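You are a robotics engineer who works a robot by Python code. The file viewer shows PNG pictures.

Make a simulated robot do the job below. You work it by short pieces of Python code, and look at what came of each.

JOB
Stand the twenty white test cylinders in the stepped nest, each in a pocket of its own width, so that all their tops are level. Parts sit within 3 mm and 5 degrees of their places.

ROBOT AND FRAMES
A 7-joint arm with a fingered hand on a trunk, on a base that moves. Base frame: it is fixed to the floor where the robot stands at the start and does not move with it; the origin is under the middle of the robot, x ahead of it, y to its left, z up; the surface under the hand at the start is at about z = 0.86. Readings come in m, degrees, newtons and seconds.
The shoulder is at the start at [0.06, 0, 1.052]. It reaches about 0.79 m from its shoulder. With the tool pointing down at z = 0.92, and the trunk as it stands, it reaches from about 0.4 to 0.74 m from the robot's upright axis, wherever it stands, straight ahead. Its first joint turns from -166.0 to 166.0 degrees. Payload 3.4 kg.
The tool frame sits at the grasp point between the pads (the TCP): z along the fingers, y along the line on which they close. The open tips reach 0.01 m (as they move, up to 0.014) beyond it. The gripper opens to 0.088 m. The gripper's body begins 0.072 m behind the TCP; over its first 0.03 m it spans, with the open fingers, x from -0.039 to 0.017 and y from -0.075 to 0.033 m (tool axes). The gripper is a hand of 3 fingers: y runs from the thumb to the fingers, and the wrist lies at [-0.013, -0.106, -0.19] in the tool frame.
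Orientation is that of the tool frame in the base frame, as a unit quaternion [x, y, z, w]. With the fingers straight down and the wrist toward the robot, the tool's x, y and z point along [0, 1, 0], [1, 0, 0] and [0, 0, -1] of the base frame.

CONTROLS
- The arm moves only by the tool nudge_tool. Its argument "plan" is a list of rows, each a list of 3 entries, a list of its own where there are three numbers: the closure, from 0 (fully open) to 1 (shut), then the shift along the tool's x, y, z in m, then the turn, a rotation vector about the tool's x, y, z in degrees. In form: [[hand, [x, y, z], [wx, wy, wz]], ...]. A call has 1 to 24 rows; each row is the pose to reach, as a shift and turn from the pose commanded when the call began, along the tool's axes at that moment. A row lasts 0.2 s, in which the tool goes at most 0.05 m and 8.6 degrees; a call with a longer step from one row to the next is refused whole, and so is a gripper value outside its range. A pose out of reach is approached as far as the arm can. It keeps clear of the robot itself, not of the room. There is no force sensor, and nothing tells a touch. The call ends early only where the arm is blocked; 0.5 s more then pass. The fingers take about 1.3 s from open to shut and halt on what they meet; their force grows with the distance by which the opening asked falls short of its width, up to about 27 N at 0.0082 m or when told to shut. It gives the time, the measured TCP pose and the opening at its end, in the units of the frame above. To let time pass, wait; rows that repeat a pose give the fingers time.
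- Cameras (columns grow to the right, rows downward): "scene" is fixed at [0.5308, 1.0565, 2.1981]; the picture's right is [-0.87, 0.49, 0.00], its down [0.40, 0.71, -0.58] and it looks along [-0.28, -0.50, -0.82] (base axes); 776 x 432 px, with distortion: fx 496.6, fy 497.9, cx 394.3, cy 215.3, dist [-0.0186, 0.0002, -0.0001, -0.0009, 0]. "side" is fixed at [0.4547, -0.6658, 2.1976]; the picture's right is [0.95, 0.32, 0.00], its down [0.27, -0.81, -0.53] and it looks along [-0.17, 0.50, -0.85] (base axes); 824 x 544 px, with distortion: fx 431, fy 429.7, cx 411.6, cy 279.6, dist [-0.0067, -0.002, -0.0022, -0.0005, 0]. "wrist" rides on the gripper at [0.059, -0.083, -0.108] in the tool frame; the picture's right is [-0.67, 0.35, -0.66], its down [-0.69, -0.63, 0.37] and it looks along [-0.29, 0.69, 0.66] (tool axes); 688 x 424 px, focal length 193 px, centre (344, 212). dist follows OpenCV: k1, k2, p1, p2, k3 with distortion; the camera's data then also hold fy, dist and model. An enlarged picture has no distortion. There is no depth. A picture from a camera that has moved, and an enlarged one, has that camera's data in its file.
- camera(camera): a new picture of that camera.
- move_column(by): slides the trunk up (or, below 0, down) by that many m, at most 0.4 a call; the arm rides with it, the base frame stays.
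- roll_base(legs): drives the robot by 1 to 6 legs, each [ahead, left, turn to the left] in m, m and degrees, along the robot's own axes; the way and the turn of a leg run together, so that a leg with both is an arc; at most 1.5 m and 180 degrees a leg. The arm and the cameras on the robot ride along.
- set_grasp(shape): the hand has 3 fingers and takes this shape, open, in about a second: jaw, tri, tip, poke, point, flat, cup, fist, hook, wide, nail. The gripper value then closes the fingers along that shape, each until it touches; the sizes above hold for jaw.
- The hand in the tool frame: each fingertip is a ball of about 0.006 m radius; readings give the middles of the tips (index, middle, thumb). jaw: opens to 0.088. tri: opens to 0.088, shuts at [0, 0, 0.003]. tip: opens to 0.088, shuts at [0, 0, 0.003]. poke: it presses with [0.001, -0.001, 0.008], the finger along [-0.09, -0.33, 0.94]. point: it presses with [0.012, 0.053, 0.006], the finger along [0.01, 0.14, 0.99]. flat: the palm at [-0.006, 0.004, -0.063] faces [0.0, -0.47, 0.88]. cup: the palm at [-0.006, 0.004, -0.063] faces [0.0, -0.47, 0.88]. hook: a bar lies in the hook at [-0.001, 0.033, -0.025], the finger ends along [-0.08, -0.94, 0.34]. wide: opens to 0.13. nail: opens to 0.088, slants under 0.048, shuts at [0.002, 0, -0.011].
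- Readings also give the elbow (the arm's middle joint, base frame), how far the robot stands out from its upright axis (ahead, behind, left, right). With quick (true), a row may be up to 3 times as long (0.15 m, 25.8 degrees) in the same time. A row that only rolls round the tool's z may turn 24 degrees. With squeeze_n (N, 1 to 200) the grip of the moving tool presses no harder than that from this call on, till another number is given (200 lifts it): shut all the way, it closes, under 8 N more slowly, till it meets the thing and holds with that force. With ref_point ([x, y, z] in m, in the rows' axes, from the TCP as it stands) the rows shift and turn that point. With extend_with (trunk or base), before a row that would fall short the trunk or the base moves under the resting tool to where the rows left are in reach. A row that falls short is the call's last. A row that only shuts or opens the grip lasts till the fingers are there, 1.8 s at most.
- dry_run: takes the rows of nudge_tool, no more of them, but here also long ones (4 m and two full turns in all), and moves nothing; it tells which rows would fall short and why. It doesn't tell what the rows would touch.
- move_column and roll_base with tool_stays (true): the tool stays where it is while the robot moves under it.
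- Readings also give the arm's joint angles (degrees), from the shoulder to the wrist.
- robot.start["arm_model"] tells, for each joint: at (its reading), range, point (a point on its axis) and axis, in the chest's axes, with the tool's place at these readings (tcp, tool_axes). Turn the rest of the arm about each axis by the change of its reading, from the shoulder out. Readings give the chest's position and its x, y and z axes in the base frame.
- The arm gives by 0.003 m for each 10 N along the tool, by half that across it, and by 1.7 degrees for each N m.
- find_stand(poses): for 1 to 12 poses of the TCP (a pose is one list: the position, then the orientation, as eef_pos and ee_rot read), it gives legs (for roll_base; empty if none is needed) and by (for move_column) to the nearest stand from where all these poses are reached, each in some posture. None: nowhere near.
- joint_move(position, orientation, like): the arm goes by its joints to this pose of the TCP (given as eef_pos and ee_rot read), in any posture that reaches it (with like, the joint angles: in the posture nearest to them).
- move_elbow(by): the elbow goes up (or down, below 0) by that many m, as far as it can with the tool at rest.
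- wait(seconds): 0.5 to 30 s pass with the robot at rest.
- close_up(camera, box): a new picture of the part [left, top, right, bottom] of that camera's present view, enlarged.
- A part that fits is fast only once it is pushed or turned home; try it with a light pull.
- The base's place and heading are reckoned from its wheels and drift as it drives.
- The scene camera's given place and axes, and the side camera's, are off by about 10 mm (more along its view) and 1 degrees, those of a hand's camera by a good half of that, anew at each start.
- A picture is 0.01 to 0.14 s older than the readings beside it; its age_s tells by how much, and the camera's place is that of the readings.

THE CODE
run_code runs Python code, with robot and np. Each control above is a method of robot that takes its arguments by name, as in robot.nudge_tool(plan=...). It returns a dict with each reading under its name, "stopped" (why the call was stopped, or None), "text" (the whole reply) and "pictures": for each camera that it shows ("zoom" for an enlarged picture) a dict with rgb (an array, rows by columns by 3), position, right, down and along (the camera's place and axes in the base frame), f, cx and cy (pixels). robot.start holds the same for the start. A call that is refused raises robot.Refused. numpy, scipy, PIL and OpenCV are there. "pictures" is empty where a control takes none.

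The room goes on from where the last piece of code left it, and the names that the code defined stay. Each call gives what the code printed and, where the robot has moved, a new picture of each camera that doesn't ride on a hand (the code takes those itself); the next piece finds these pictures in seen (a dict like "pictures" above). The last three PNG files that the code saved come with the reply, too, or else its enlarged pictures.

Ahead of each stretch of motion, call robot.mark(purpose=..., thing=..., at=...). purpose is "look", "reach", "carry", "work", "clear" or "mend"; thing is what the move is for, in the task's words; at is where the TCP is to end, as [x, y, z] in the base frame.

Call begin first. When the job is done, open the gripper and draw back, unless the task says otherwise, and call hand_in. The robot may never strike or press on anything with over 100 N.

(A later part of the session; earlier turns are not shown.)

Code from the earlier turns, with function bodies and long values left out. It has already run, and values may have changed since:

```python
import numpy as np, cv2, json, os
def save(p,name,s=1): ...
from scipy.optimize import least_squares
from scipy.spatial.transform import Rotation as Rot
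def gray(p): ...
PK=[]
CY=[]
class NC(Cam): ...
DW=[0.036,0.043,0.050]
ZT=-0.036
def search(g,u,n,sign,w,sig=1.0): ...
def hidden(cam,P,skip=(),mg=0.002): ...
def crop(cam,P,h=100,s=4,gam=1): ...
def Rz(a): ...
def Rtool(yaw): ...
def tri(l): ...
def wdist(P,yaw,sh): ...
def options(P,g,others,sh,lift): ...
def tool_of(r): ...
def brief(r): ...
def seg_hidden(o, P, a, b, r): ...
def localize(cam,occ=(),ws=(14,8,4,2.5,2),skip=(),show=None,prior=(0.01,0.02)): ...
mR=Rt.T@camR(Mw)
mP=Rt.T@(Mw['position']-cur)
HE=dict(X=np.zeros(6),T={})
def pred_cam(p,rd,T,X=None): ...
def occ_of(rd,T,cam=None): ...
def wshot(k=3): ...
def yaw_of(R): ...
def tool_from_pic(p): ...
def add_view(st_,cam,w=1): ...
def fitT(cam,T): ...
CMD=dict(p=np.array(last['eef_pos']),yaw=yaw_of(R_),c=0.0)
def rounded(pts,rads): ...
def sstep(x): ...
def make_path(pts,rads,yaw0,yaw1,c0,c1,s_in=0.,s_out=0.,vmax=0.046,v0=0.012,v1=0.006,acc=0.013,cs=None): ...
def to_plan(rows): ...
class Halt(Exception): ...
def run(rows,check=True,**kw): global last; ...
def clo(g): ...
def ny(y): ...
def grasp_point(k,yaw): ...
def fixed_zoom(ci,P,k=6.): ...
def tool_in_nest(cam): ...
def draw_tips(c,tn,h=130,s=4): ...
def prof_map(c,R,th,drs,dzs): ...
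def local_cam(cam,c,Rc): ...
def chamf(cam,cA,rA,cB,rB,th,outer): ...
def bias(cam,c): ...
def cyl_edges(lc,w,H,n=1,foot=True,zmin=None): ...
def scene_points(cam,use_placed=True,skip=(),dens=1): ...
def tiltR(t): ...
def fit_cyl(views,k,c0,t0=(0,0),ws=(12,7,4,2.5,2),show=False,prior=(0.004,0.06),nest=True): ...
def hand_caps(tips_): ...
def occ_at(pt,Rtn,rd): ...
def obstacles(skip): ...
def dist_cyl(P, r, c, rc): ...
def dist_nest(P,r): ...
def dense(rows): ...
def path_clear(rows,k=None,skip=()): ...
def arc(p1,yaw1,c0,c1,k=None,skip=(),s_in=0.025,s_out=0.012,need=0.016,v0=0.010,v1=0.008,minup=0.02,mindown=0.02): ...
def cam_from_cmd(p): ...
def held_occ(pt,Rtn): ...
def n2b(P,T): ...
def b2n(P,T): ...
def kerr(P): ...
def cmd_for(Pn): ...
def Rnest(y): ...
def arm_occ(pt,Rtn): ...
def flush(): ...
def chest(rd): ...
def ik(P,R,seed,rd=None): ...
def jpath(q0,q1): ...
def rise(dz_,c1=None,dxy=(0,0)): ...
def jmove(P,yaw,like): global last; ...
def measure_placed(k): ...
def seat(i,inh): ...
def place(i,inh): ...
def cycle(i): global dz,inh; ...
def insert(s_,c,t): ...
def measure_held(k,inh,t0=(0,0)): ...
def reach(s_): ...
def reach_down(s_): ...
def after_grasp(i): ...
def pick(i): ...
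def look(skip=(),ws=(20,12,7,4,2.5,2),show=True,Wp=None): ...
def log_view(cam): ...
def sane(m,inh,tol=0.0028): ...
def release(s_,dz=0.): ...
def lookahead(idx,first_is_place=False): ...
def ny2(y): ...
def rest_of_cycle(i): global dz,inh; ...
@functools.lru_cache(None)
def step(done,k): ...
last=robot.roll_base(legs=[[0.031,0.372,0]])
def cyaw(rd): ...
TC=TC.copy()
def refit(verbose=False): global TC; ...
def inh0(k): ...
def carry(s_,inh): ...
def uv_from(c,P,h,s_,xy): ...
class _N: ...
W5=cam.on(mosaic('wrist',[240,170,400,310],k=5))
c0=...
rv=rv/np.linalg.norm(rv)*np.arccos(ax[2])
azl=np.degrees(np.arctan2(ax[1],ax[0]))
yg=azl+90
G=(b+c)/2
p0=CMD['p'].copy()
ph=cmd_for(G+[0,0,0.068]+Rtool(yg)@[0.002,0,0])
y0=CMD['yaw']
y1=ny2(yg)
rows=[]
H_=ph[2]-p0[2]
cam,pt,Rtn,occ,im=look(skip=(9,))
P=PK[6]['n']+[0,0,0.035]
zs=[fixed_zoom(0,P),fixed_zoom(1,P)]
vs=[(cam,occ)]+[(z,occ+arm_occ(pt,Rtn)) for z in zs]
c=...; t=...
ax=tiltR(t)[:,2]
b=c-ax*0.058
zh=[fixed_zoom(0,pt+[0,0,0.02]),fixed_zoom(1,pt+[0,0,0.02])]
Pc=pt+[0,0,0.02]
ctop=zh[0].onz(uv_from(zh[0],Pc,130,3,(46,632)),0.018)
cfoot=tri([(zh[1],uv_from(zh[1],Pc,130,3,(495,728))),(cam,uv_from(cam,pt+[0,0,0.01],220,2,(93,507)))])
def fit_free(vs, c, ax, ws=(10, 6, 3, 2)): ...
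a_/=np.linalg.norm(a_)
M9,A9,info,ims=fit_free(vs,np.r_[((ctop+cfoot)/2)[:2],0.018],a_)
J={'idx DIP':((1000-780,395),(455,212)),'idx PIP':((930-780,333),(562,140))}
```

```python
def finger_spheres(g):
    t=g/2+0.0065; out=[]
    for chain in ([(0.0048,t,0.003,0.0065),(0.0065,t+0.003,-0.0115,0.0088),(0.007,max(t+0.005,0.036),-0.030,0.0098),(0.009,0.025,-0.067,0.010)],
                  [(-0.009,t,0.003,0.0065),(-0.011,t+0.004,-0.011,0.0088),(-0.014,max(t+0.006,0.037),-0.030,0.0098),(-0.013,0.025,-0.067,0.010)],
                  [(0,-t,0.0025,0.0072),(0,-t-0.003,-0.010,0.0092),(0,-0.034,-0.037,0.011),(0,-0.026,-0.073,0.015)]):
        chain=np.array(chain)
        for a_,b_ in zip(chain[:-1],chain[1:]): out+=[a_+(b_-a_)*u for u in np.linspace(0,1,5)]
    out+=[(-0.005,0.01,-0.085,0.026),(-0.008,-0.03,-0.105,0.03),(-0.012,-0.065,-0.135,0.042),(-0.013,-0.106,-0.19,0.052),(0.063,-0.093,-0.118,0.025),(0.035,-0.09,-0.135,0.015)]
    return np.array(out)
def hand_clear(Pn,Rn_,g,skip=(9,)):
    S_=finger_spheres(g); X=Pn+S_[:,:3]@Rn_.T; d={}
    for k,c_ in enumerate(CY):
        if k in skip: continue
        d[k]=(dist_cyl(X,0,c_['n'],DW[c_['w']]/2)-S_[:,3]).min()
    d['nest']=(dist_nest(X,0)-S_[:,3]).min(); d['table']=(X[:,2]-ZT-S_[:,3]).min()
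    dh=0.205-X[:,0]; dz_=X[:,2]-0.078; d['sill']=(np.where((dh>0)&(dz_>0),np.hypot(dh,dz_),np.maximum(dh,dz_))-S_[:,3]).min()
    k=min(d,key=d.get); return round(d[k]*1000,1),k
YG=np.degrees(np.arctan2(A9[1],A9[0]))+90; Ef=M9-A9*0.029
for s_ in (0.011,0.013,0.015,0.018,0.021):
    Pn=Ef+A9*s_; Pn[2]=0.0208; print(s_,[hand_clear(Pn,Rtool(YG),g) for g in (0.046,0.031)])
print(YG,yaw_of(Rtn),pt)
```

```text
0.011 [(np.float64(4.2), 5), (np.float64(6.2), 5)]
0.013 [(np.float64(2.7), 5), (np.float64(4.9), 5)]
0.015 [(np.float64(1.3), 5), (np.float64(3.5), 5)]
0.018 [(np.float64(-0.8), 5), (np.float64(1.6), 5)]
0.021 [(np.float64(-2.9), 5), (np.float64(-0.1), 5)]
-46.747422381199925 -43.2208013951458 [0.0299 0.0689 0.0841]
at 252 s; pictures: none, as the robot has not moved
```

```python
YG2=-45.5; want=Ef+A9*0.012; want[2]=0.0208; want[:2]-=0.0004*Rtool(YG2)[:2,1]
e=pt-b2n(CMD['p'],TC)-kerr(pt); print('arm err',e*1000)
pg=cmd_for(want-0.4*e); y1=CMD['yaw']+(YG2-yaw_of(Rtn)); p0=CMD['p'].copy(); y0=CMD['yaw']; print(pg-p0)
rows=[(np.r_[p0[:2]+(pg-p0)[:2]*a,p0[2]+(pg-p0)[2]*b_],y0+(y1-y0)*a,CMD['c']) for a,b_ in ((0.6,0.14),(1,0.36),(1,0.58),(1,0.77),(1,0.92),(1,1))]
robot.mark(purpose='mend',thing='tipped white test cylinder',at=pg.tolist())
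run(rows)
cam,pt,Rtn,occ,im=look(skip=(9,)); zs=[fixed_zoom(0,M9),fixed_zoom(1,M9)]; vs=[(cam,occ)]+[(z,occ+arm_occ(pt,Rtn)) for z in zs]
M,A_,info,ims=fit_free(vs,M9,A9); print('tool',pt,'want',want,'mid',M,A_,info,'foot end in tool',(Rtn.T@(M-A_*0.029-pt)*1000).round(1),last['fingertips'])
save(np.hstack(ims),'a.png')
```

```text
arm err [-0.4579  0.1949 -1.3304]
[ 0.0002  0.0018 -0.0633]
  t=253.5 rows=6 err mm [ 3.2  0.4 -0.6] deg [0.11 0.03 0.25] gap 0.0445 q [7.8, 24.7, -4.2, 104.4, -44.4, 26.4, 70.7] trunk 0.065 stop None
  loc True {'n': 789, 'med': 0.41, 'inl': 0.74, 'd': array([-1.3,  0.1, -0.1,  3.5,  1.9,  1.9]), 'sd': array([0.02, 0.02, 0.01])}
tool [0.0288 0.0711 0.0208] want [0.0299 0.0706 0.0208] mid [0.0183 0.059  0.0181] [-0.7291 -0.6844  0.0027] {'n': [62, 84, 5], 'med': np.float64(0.2)} foot end in tool [13.   1.9  2.8] [[0.0046, 0.0286, 0.003], [-0.0089, 0.0295, 0.0026], [0.0002, -0.03, 0.0024]]
at 253 s; pictures: scene, side, a.png
```

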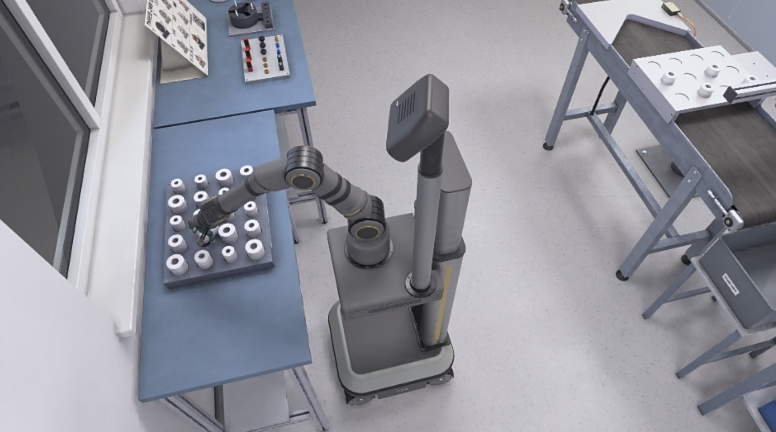

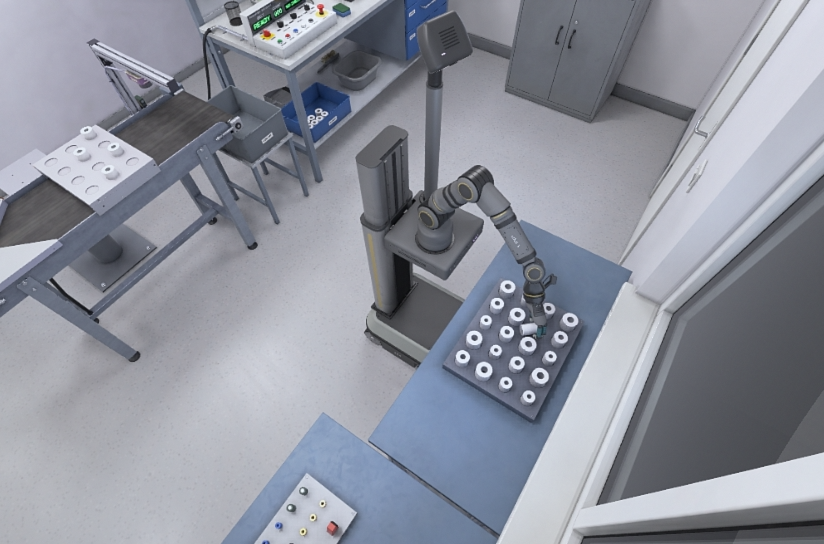

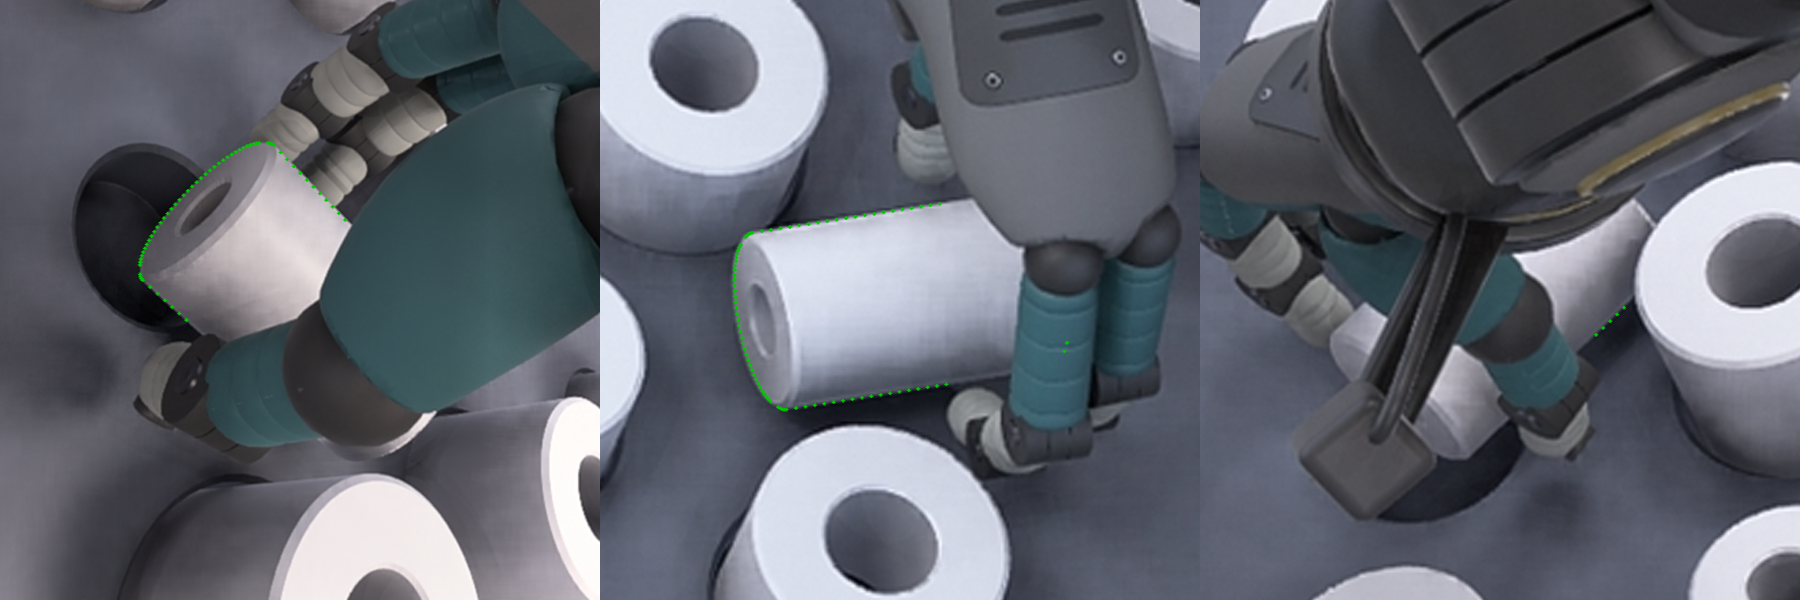

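```python
p0=CMD['p'].copy(); y0=CMD['yaw']
robot.mark(purpose='mend',thing='tipped white test cylinder',at=(p0+[0,0,0.012]).tolist())
run([(p0,y0,1.0),(p0,y0,1.0),(p0+[0,0,0.003],y0,1.0),(p0+[0,0,0.008],y0,1.0),(p0+[0,0,0.012],y0,1.0)],squeeze_n=14)
def meas_free(Mt,At,ws=(16,10,6,3,2)):
    """Mt, At: middle and axis (toward the top end) in the tool frame"""
    cam,pt,Rtn,occ,im=look(skip=(9,)); M0=pt+Rtn@Mt; zs=[fixed_zoom(0,M0),fixed_zoom(1,M0)]; vs=[(cam,occ)]+[(z,occ+arm_occ(pt,Rtn)) for z in zs]
    M,A_,info,ims=fit_free(vs,M0,Rtn@At,ws); M,A_,info,ims=fit_free(vs,M,A_,(6,3,2))
    o=dict(cam=cam,pt=pt,R=Rtn,M=M,A=A_,Mt=Rtn.T@(M-pt),At=Rtn.T@A_,ims=ims,vs=vs,im=im)
    print('  tool',pt,'mid',M,'axis',A_,info,'in tool',(o['Mt']*1000).round(1),o['At'].round(3),last['fingertips']); save(np.hstack(ims),'a.png'); return o
o=meas_free(np.array([-0.016,-0.0005,0.003]),np.array([-1.,0,0]))
```

```text
t=255.4 rows=5 err mm [3.5 1.8 0.9] deg [0.11 0.03 0.25] gap 0.0312 q [8.6, 23.4, -3.2, 103.8, -42.6, 28.0, 68.3] trunk 0.065 stop None
  loc True {'n': 800, 'med': 0.36, 'inl': 0.76, 'd': array([-1.1,  0. , -1.2,  3.8,  2.1,  2. ]), 'sd': array([0.02, 0.02, 0.02])}
  tool [0.029  0.0711 0.0319] mid [0.0168 0.06   0.0302] axis [-0.7408 -0.6702 -0.045 ] {'n': [49, 76, 7], 'med': np.float64(0.25)} in tool [-16.5  -0.6   1.6] [-0.998 -0.038  0.044] [[0.0059, 0.0212, 0.0038], [-0.0097, 0.0203, 0.0032], [-0.0005, -0.0217, 0.0022]]
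at 255 s; pictures: scene, side, a.png
```

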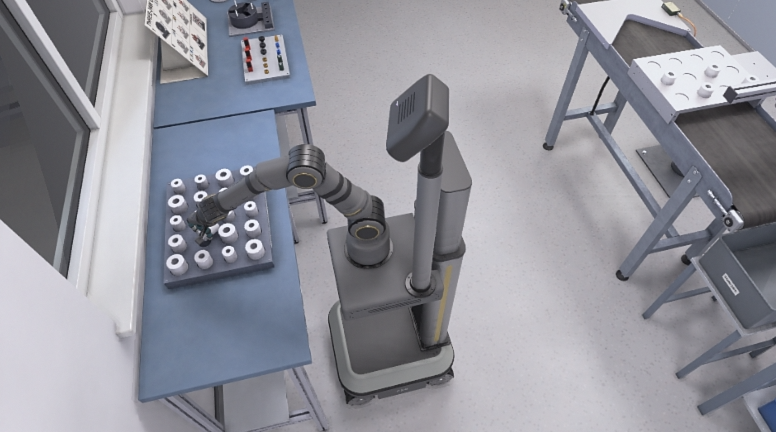

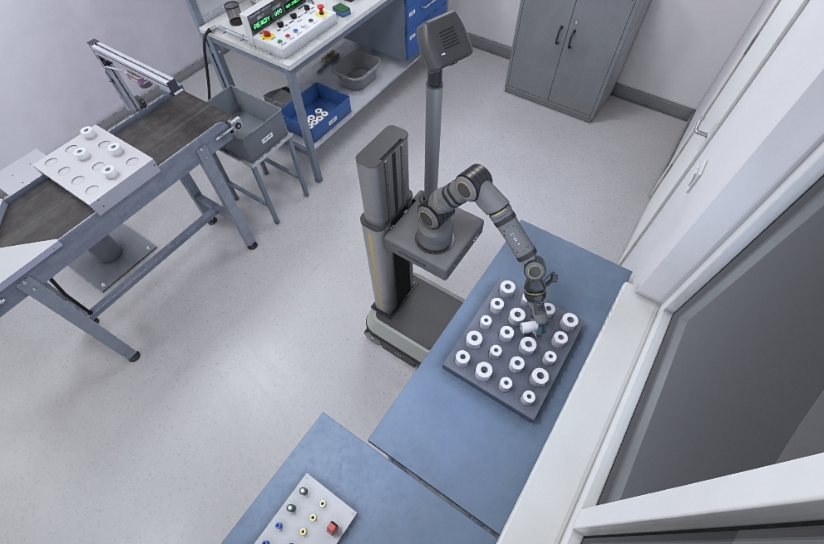

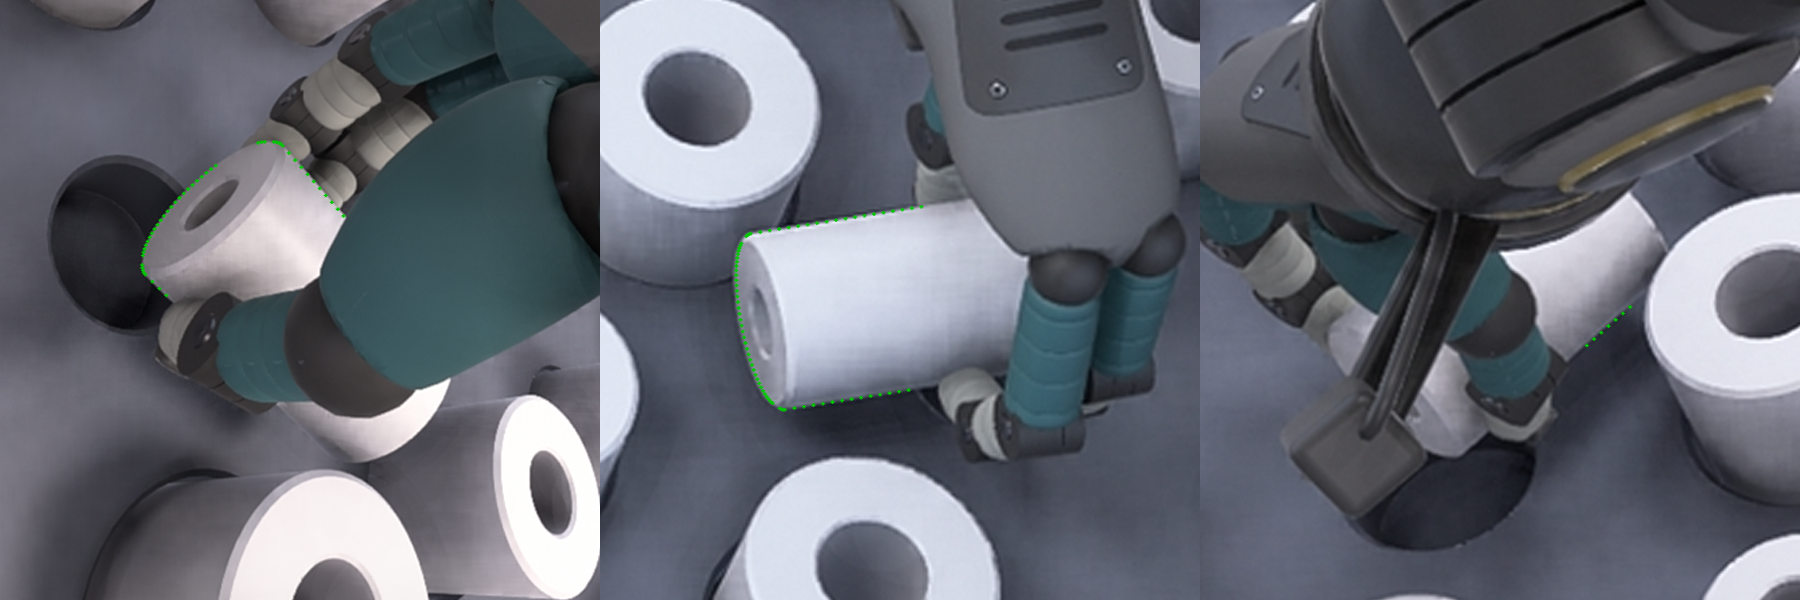

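```python
def Rt2(yaw,al): return Rtool(yaw)@Rot.from_euler('y',al,degrees=True).as_matrix()
CMD['al']=0.
def to_plan(rows):
    R0=Rt2(CMD['yaw'],CMD['al']); out=[]
    for r_ in rows:
        al=r_[3] if len(r_)>3 else 0.
        out.append([float(np.clip(r_[2],0,1)),[float(v) for v in R0.T@(r_[0]-CMD['p'])],[float(v) for v in np.degrees(Rot.from_matrix(R0.T@Rt2(r_[1],al)).as_rotvec())]])
    return out
def run(rows,check=True,**kw):
    global last
    assert len(rows)<=24,len(rows)
    plan=to_plan(rows)
    if check:
        d=robot.dry_run(plan=plan)['text']
        if not d.startswith('every row'): raise Halt(d)
    last=robot.nudge_tool(plan=plan,**kw); r_=rows[-1]
    CMD.update(p=r_[0].copy(),yaw=r_[1],c=r_[2],al=r_[3] if len(r_)>3 else 0.)
    p,R=tool_of(last); e=p-CMD['p']; er=np.degrees(Rot.from_matrix(R@Rt2(CMD['yaw'],CMD['al']).T).as_rotvec())
    print(f"  t={last['clock']} rows={len(rows)} err mm {(e*1000).round(1)} deg {er.round(2)} gap {last['finger_gap']} q {last['joint angles']} trunk {last['trunk travel left (down, up)'][1]} stop {last['stopped']}")
    if last['stopped']: raise Halt(last['text'])
    return last
def cam_from_cmd(p):
    R=Rz(TC[3]).T@Rt2(CMD['yaw'],CMD['al']); X=HE['X']
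    return NC(p,R@Rot.from_rotvec(X[3:]).as_matrix()@mR,b2n(CMD['p'],TC)+R@(mP+X[:3]))
LAY=np.array([0.085,0.345,ZT+0.018+0.002]); AL=55.
G2=LAY+A9*0.029; G2[2]=ZT+0.0198
for al in (45,50,55,60): print(al,hand_clear(G2,Rt2(YG2,al),0.046))
Q=PK[6]['n']+[0,0,0.023]
for y in (0,10,20,25,30,40,50): print('yaw',y,hand_clear(Q,Rt2(y,AL-90),0.031),hand_clear(Q,Rt2(y,AL-90),0.048))
y=ny2(YG2); y2=ny2(25); nb=lambda P:n2b(P,TC)
seq_=[(CMD['p']+[0,0,0.06],y,1,0),(nb(np.r_[LAY[:2],0.09]),y,1,0),(nb(LAY),y,1,0),(nb(G2),y,1,AL/2),(nb(G2),y,1,AL),(nb(G2+[0,0,0.05]),y,1,AL),(nb(G2+[0,0,0.1]),(y+y2)/2,1,AL-45),(nb(G2+[0,0,0.12]),y2,1,AL-90),(nb(Q+[0,0,0.08]),y2,1,AL-90),(nb(Q),y2,1,AL-90)]
print(robot.dry_run(plan=to_plan(seq_))['text'])
```

```text
45 (np.float64(4.8), 'table')
50 (np.float64(4.5), 'table')
55 (np.float64(4.2), 'table')
60 (np.float64(4.0), 'table')
yaw 0 (np.float64(11.3), 'nest') (np.float64(9.9), 2)
yaw 10 (np.float64(11.3), 'nest') (np.float64(7.9), 2)
yaw 20 (np.float64(9.7), 2) (np.float64(6.7), 2)
yaw 25 (np.float64(9.1), 2) (np.float64(6.7), 2)
yaw 30 (np.float64(9.0), 2) (np.float64(7.2), 2)
yaw 40 (np.float64(8.1), 7) (np.float64(8.1), 7)
yaw 50 (np.float64(5.0), 7) (np.float64(5.0), 7)
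every row is in reach
fingertips at the last pose, as now bent (base frame): [[0.66, 0.048, 0.913], [0.662, 0.036, 0.921], [0.618, 0.037, 0.917]]
at 255 s; pictures: scene, side
```

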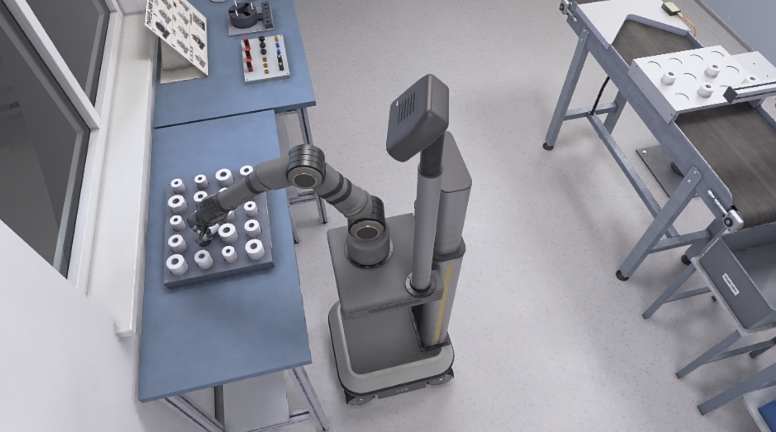

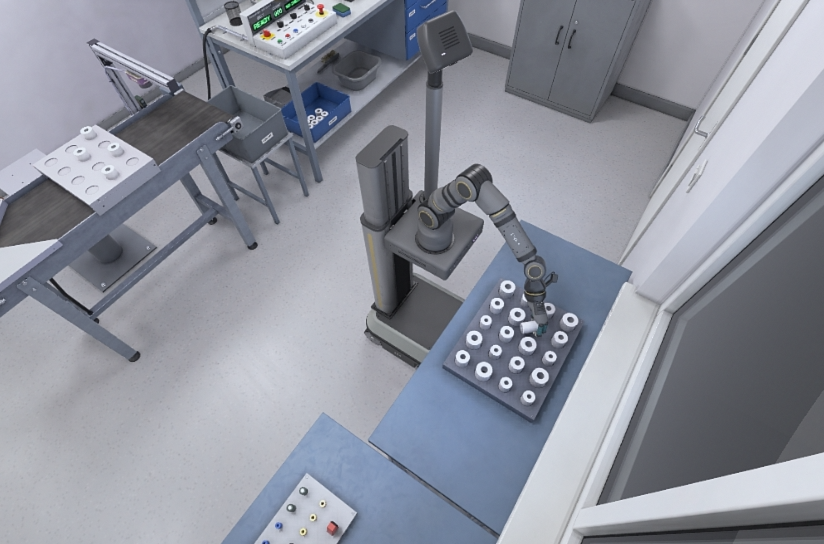

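```python
p0=CMD['p'].copy(); p1=cmd_for(LAY+[0,0,0.014]); zt_=nb(np.array([0,0,0.098]))[2]
rows=make_path([p0,np.r_[p0[:2],zt_],np.r_[p1[:2],zt_],p1],[(0.03,0.06),(0.06,0.04)],CMD['yaw'],CMD['yaw'],1,1,vmax=0.036,v0=0.006,v1=0.003,acc=0.009)
Pn=dense(rows)[0]; ob=obstacles((9,))
print(len(rows),min(min(dist_cyl(Pn+A9*s_+[0,0,-0.022],0.018,c_,r_)[40:].min() for c_,r_ in ob) for s_ in (-0.012,0.015,0.046)))
robot.mark(purpose='mend',thing='tipped white test cylinder',at=cmd_for(LAY).tolist())
run(rows); o=meas_free(o['Mt'],o['At'])
```

```text
15 0.03938944841020165
  t=259.0 rows=15 err mm [ 3.8  2.4 -0.3] deg [0.08 0.14 0.25] gap 0.0312 q [-19.6, 44.2, 5.3, 76.9, -48.3, 54.9, 96.2] trunk 0.065 stop None
  loc False {'n': 3, 'med': 0.41, 'inl': 1.0, 'd': array([-0., -0.,  0., -0.,  0.,  0.]), 'sd': array([10., 10., 10.])}
  tool [ 0.085  0.345 -0.002] mid [ 0.0725  0.3342 -0.0024] axis [-0.7263 -0.6856 -0.05  ] {'n': [53, 77, 0], 'med': np.float64(0.13)} in tool [-16.4  -1.    0.4] [-0.999 -0.015  0.05 ] [[0.0059, 0.0212, 0.0038], [-0.0097, 0.0203, 0.0032], [-0.0009, -0.0222, 0.0015]]
at 259 s; pictures: scene, side, a.png
```

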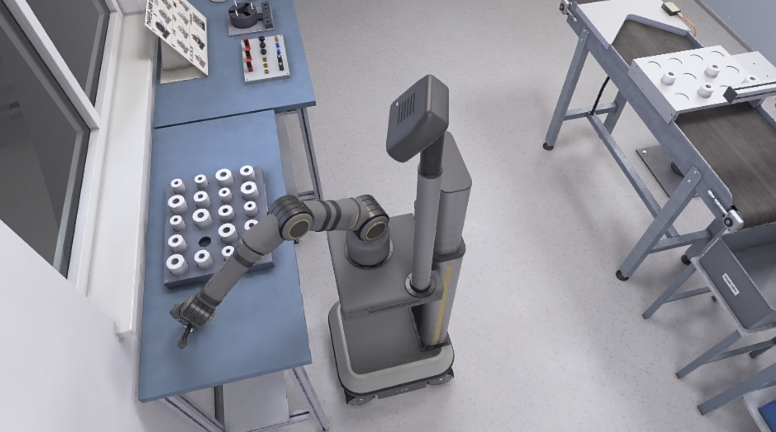

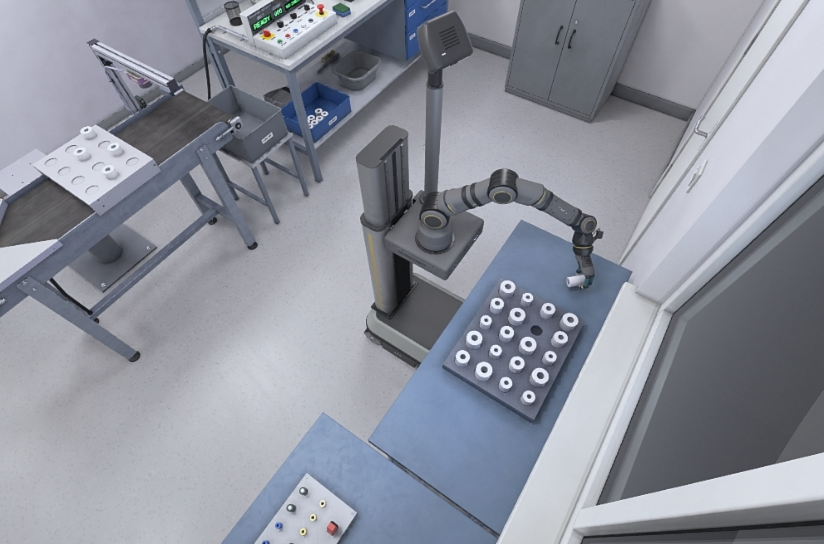

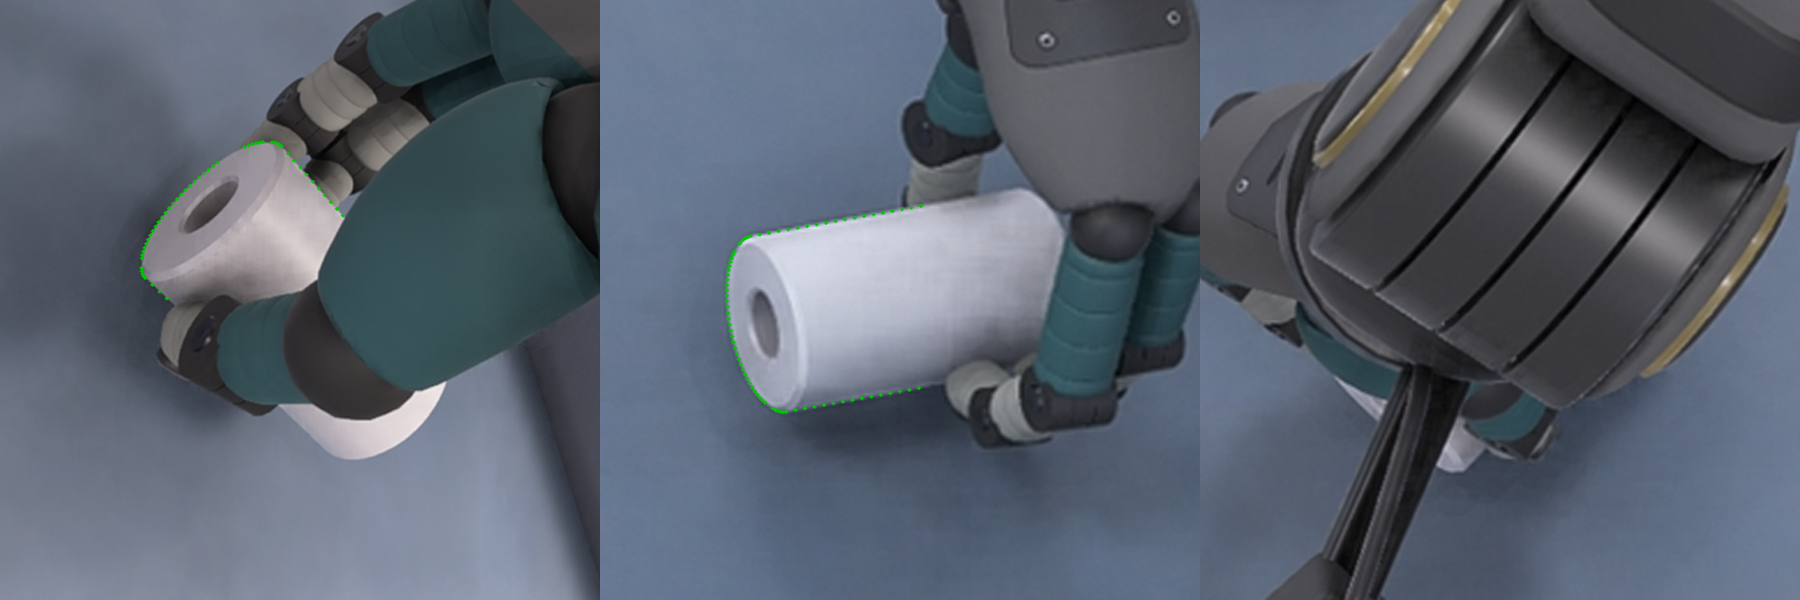

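```python
p0=CMD['p'].copy(); y0=CMD['yaw']; dzl=-0.0158
robot.mark(purpose='mend',thing='tipped white test cylinder',at=(p0+[0,0,dzl]).tolist())
run([(p0+[0,0,dzl*a],y0,1.0) for a in (0.45,0.82,1)]+[(p0+[0,0,dzl],y0,clo(0.049))])
o1=meas_free(o['Mt']+[0,0,0.0007],np.array([-1.,0,0]))
assert abs(o1['M'][2]-(ZT+0.018))<0.003 and abs(o1['Mt'][1])<0.005
A1=o1['A'].copy(); A1[2]=0; A1/=np.linalg.norm(A1); YG3=np.degrees(np.arctan2(A1[1],A1[0]))+90
Gh=o1['M']+A1*0.0135; Gh[2]=ZT+0.018+0.008; p1=cmd_for(Gh); p0=CMD['p'].copy(); y1=ny2(YG3); print(YG3,p1-p0)
n=9; rows=[]
for i in range(1,n+1):
    u=i/n; a=0.6*u+0.4*sstep(u); P=p0+(p1-p0)*a; P[2]=p0[2]+(p1[2]-p0[2])*min(1,u*2.5); rows.append((P,y0+(y1-y0)*a,CMD['c'],AL*a))
robot.mark(purpose='mend',thing='tipped white test cylinder',at=p1.tolist())
run(rows)
Rn_=Rz(TC[3]).T@Rt2(CMD['yaw'],CMD['al']); o2=meas_free(Rn_.T@(o1['M']-Gh),Rn_.T@A1); save(o2['im'],'b.png',0.6)
```

```text
t=260.9 rows=4 err mm [ 3.9  2.4 -3. ] deg [0.08 0.14 0.25] gap 0.048 q [-20.0, 45.8, 4.6, 77.4, -49.0, 53.1, 97.9] trunk 0.065 stop None
  loc False {'n': 0, 'med': nan, 'inl': nan, 'd': array([0., 0., 0., 0., 0., 0.]), 'sd': array([10., 10., 10.])}
  tool [ 0.085  0.345 -0.018] mid [ 0.0725  0.334  -0.0168] axis [-0.7232 -0.6907 -0.0028] {'n': [60, 89, 0], 'med': np.float64(0.18)} in tool [-16.6  -0.8  -1.2] [-1.    -0.009  0.003] [[0.0047, 0.031, 0.0033], [-0.0106, 0.0307, 0.0025], [0.0002, -0.0302, 0.0027]]
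-46.316067173825985 [-0.0264 -0.0135  0.0079]
  t=264.2 rows=9 err mm [ 2.2  0.4 -0.3] deg [0.13 0.11 0.34] gap 0.048 q [-58.2, 46.2, -49.3, 123.5, -2.2, -35.3, 106.4] trunk 0.065 stop None
  loc True {'n': 284, 'med': 0.17, 'inl': 0.97, 'd': array([-0.2, -0.6,  1. ,  2.9,  2.9,  5.6]), 'sd': array([0.09, 0.13, 0.08])}
  tool [ 0.0623  0.325  -0.0094] mid [ 0.0722  0.3346 -0.018 ] axis [-0.7145 -0.6995 -0.0089] {'n': [98, 103, 125], 'med': np.float64(0.18)} in tool [ 0.8 -0.  16.2] [-0.581  0.007 -0.814] [[0.0047, 0.031, 0.0033], [-0.0106, 0.0307, 0.0025], [0.0002, -0.0302, 0.0027]]
at 264 s; pictures: scene, side, a.png, b.png
```

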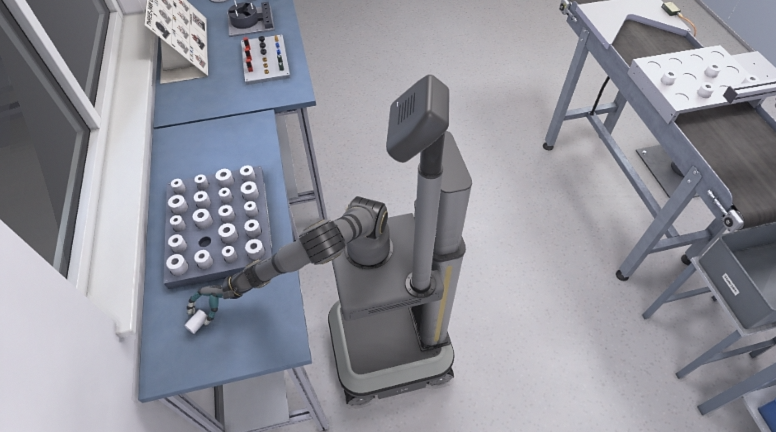

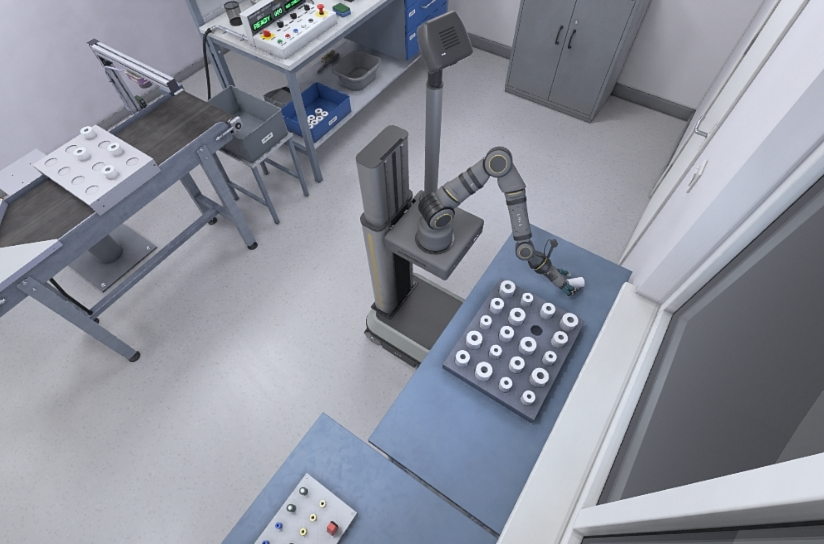

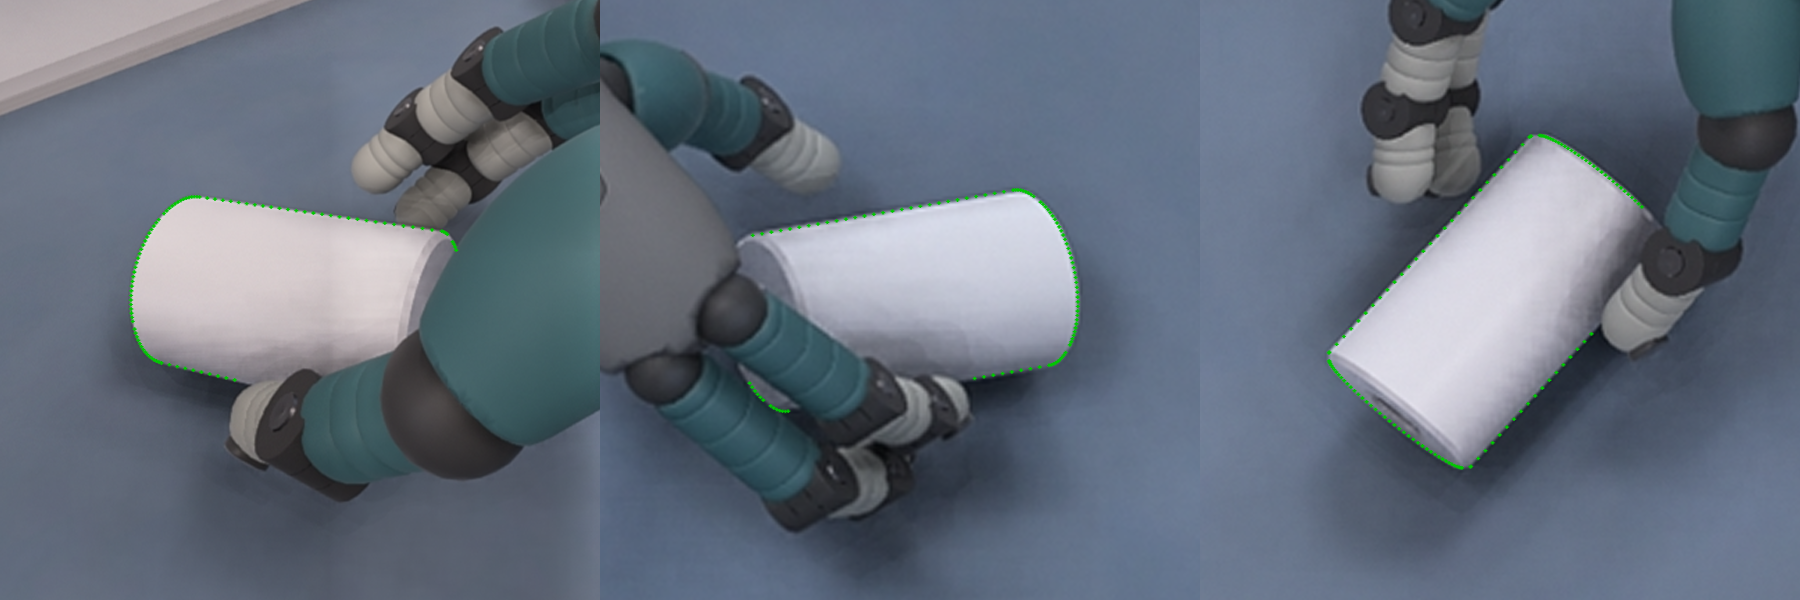

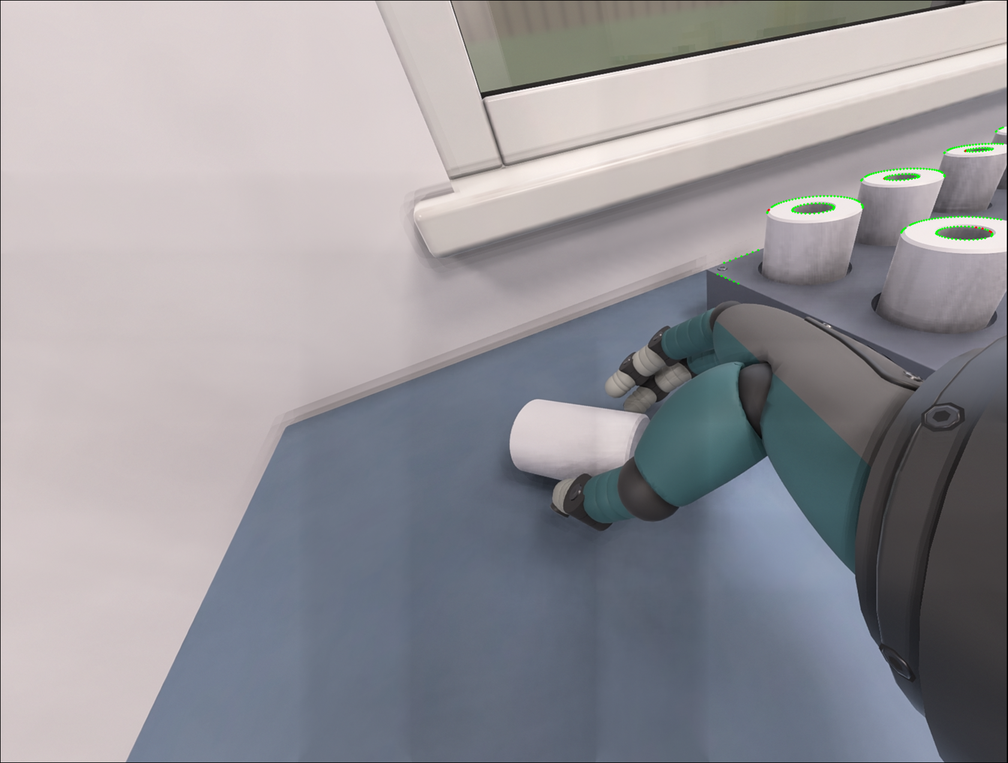

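```python
p0=CMD['p'].copy(); y0=CMD['yaw']; pg=p0+[0,0,-0.0064]; c0_=CMD['c']
robot.mark(purpose='mend',thing='tipped white test cylinder',at=(pg+[0,0,0.014]).tolist())
run([(p0+[0,0,-0.004],y0,c0_,AL),(pg,y0,c0_,AL),(pg,y0,1.0,AL),(pg,y0,1.0,AL),(pg+[0,0,0.003],y0,1.0,AL),(pg+[0,0,0.009],y0,1.0,AL),(pg+[0,0,0.014],y0,1.0,AL)],squeeze_n=14)
o3=meas_free(o2['Mt']+[0.0052,-0.0005,-0.0037],o2['At'])
def axis_x(o): return ((o['Mt']+o['At']*(0.003-o['Mt'][2])/o['At'][2])*1000).round(1)
print('axis at tip level',axis_x(o3))
```

```text
t=267.1 rows=7 err mm [4.1 1.8 0.3] deg [0.06 0.19 0.45] gap 0.0297 q [-58.6, 44.3, -49.7, 123.8, -2.5, -34.2, 105.4] trunk 0.065 stop None
  loc True {'n': 248, 'med': 0.15, 'inl': 0.99, 'd': array([-0.4, -0.1,  0.7,  3.3,  2.5,  5.5]), 'sd': array([0.11, 0.14, 0.1 ])}
  tool [ 0.0622  0.3255 -0.0019] mid [ 0.0721  0.3352 -0.0048] axis [-0.7057 -0.7077  0.0341] {'n': [104, 85, 114], 'med': np.float64(0.2)} in tool [ 5.6 -0.  13. ] [-0.545  0.019 -0.838] [[0.0043, 0.0203, 0.0028], [-0.0098, 0.02, 0.0039], [0.0008, -0.0217, 0.0021]]
axis at tip level [-0.9  0.2  3. ]
at 267 s; pictures: scene, side, a.png
```

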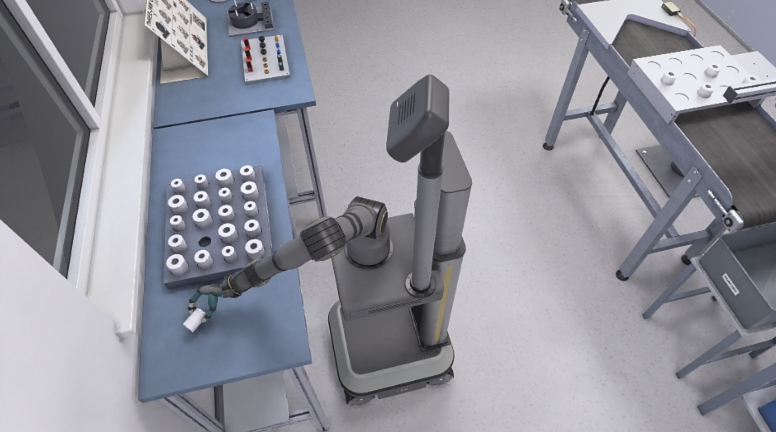

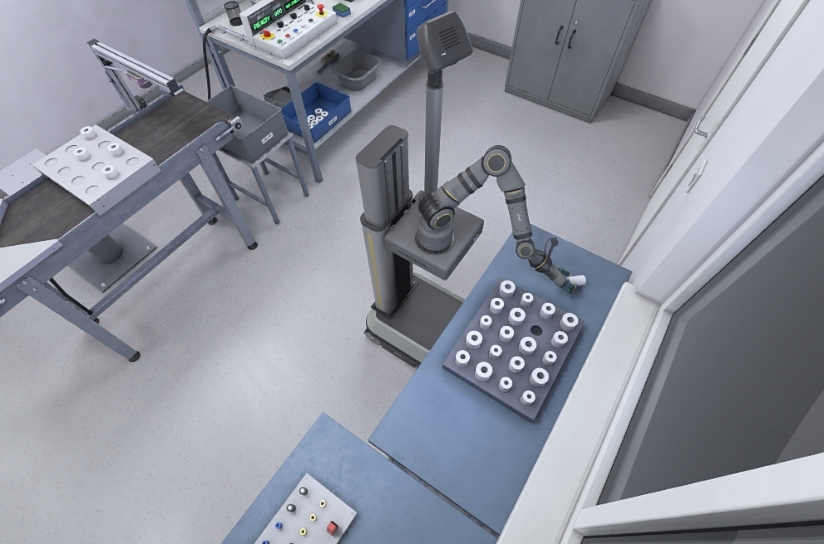

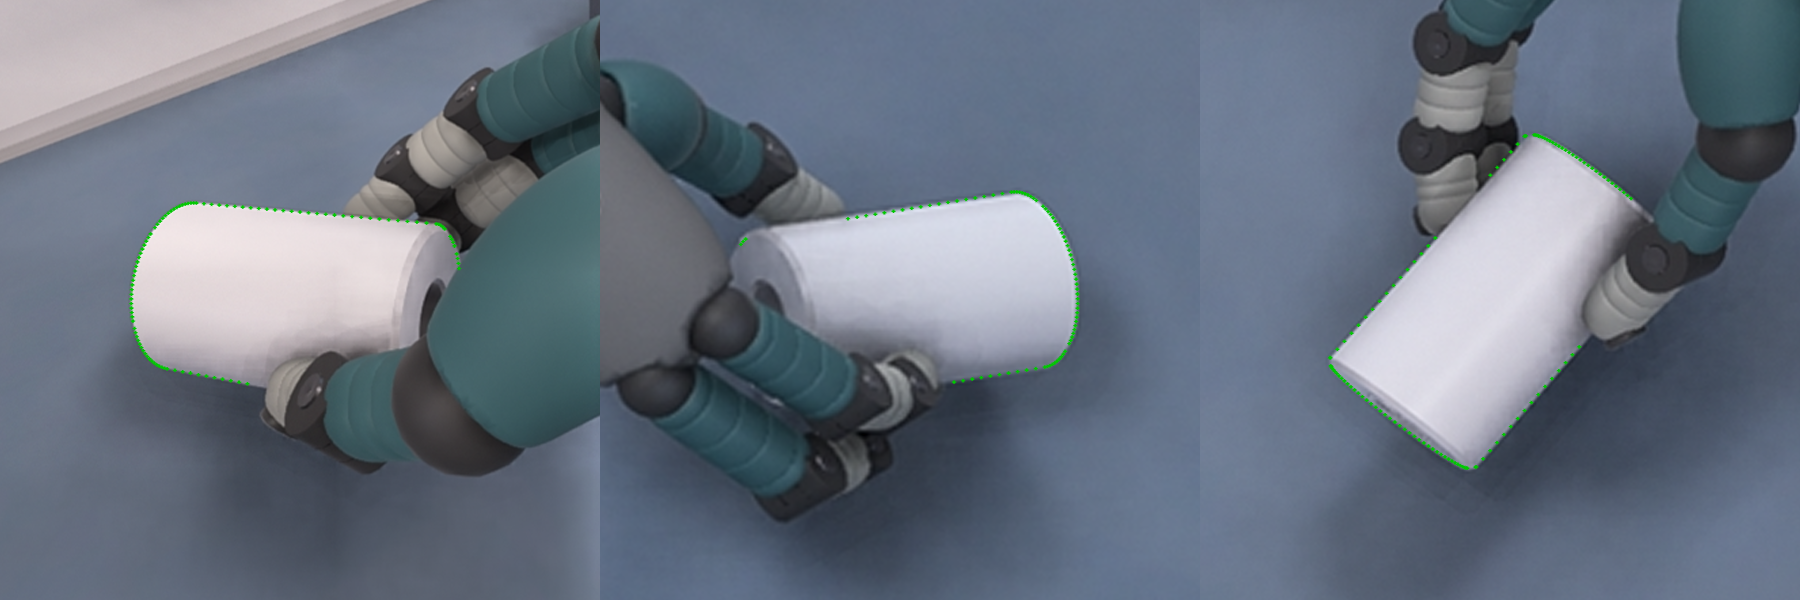

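```python
At=o3['At']; AL2=-np.degrees(np.arctan2(-At[0],-At[2])); YI=15.; print(AL2,Rt2(YI,AL2)@At)
p0=CMD['p'].copy(); y0=CMD['yaw']; p1=cmd_for(np.array([0.052,0.275,0.105])); y1=ny2(YI); n=17; rows=[]
us=np.linspace(0,1,200); w_=np.minimum(1,np.minimum(0.3+us*6,0.3+(1-us)*6)); cum=np.r_[0,np.cumsum(w_[1:])]; cum/=cum[-1]
for i in range(1,n+1):
    a=np.interp(i/n,us,cum); P=p0+(p1-p0)*sstep((a-0.3)/0.7); P[2]=p0[2]+(p1[2]-p0[2])*(1-(1-a)**2); rows.append((P,y0+(y1-y0)*a,1.0,AL+(AL2-AL)*a))
for r_ in rows[::2]:
    Pn=b2n(r_[0],TC); R_=Rz(TC[3]).T@Rt2(r_[1],r_[3]); ft=Pn+R_@(o3['Mt']-At*0.029); print(hand_clear(Pn,R_,0.031),'foot',ft.round(3))
Rs=[Rt2(CMD['yaw'],CMD['al'])]+[Rt2(r_[1],r_[3]) for r_ in rows]; print(max(np.degrees(Rot.from_matrix(a.T@b).magnitude()) for a,b in zip(Rs[:-1],Rs[1:])))
robot.mark(purpose='mend',thing='tipped white test cylinder',at=p1.tolist())
run(rows); o4=meas_free(o3['Mt'],o3['At']); print('axis at tip level',axis_x(o4))
```

```text
-33.010995693125565 [0.018  0.0048 0.9998]
(np.float64(26.0), 'table') foot [ 0.092  0.356 -0.   ]
(np.float64(49.6), 'table') foot [0.087 0.358 0.015]
(np.float64(72.2), 'table') foot [0.081 0.358 0.029]
(np.float64(91.6), 'table') foot [0.073 0.352 0.04 ]
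(np.float64(105.1), 'sill') foot [0.066 0.338 0.048]
(np.float64(110.1), 'sill') foot [0.058 0.318 0.055]
(np.float64(115.8), 'sill') foot [0.053 0.297 0.059]
(np.float64(110.7), 7) foot [0.051 0.28  0.062]
(np.float64(107.9), 7) foot [0.052 0.273 0.063]
6.870054322324327
  t=271.3 rows=17 err mm [ 5.1  1.5 -2.4] deg [ 0.06 -0.01  0.15] gap 0.0001 q [10.1, 19.1, 31.9, 103.6, -69.9, 39.6, 40.1] trunk 0.065 stop None
  loc True {'n': 431, 'med': 0.17, 'inl': 0.92, 'd': array([ 1.3,  1. ,  0.6,  2.3,  2.2, -1.7]), 'sd': array([0.07, 0.06, 0.08])}
  tool [0.053  0.276  0.1052] mid [0.0493 0.2769 0.0863] axis [0.1908 0.005  0.9816] {'n': [2, 13, 10], 'med': np.float64(0.32)} in tool [11.9 -3.3 14.9] [-0.57   0.184 -0.801] [[0.0037, 0.0031, 0.0037], [-0.0098, 0.0008, 0.0028], [-0.0008, -0.0008, 0.0016]]
axis at tip level [ 3.4 -0.5  3. ]
at 275 s; pictures: scene, side, a.png
```

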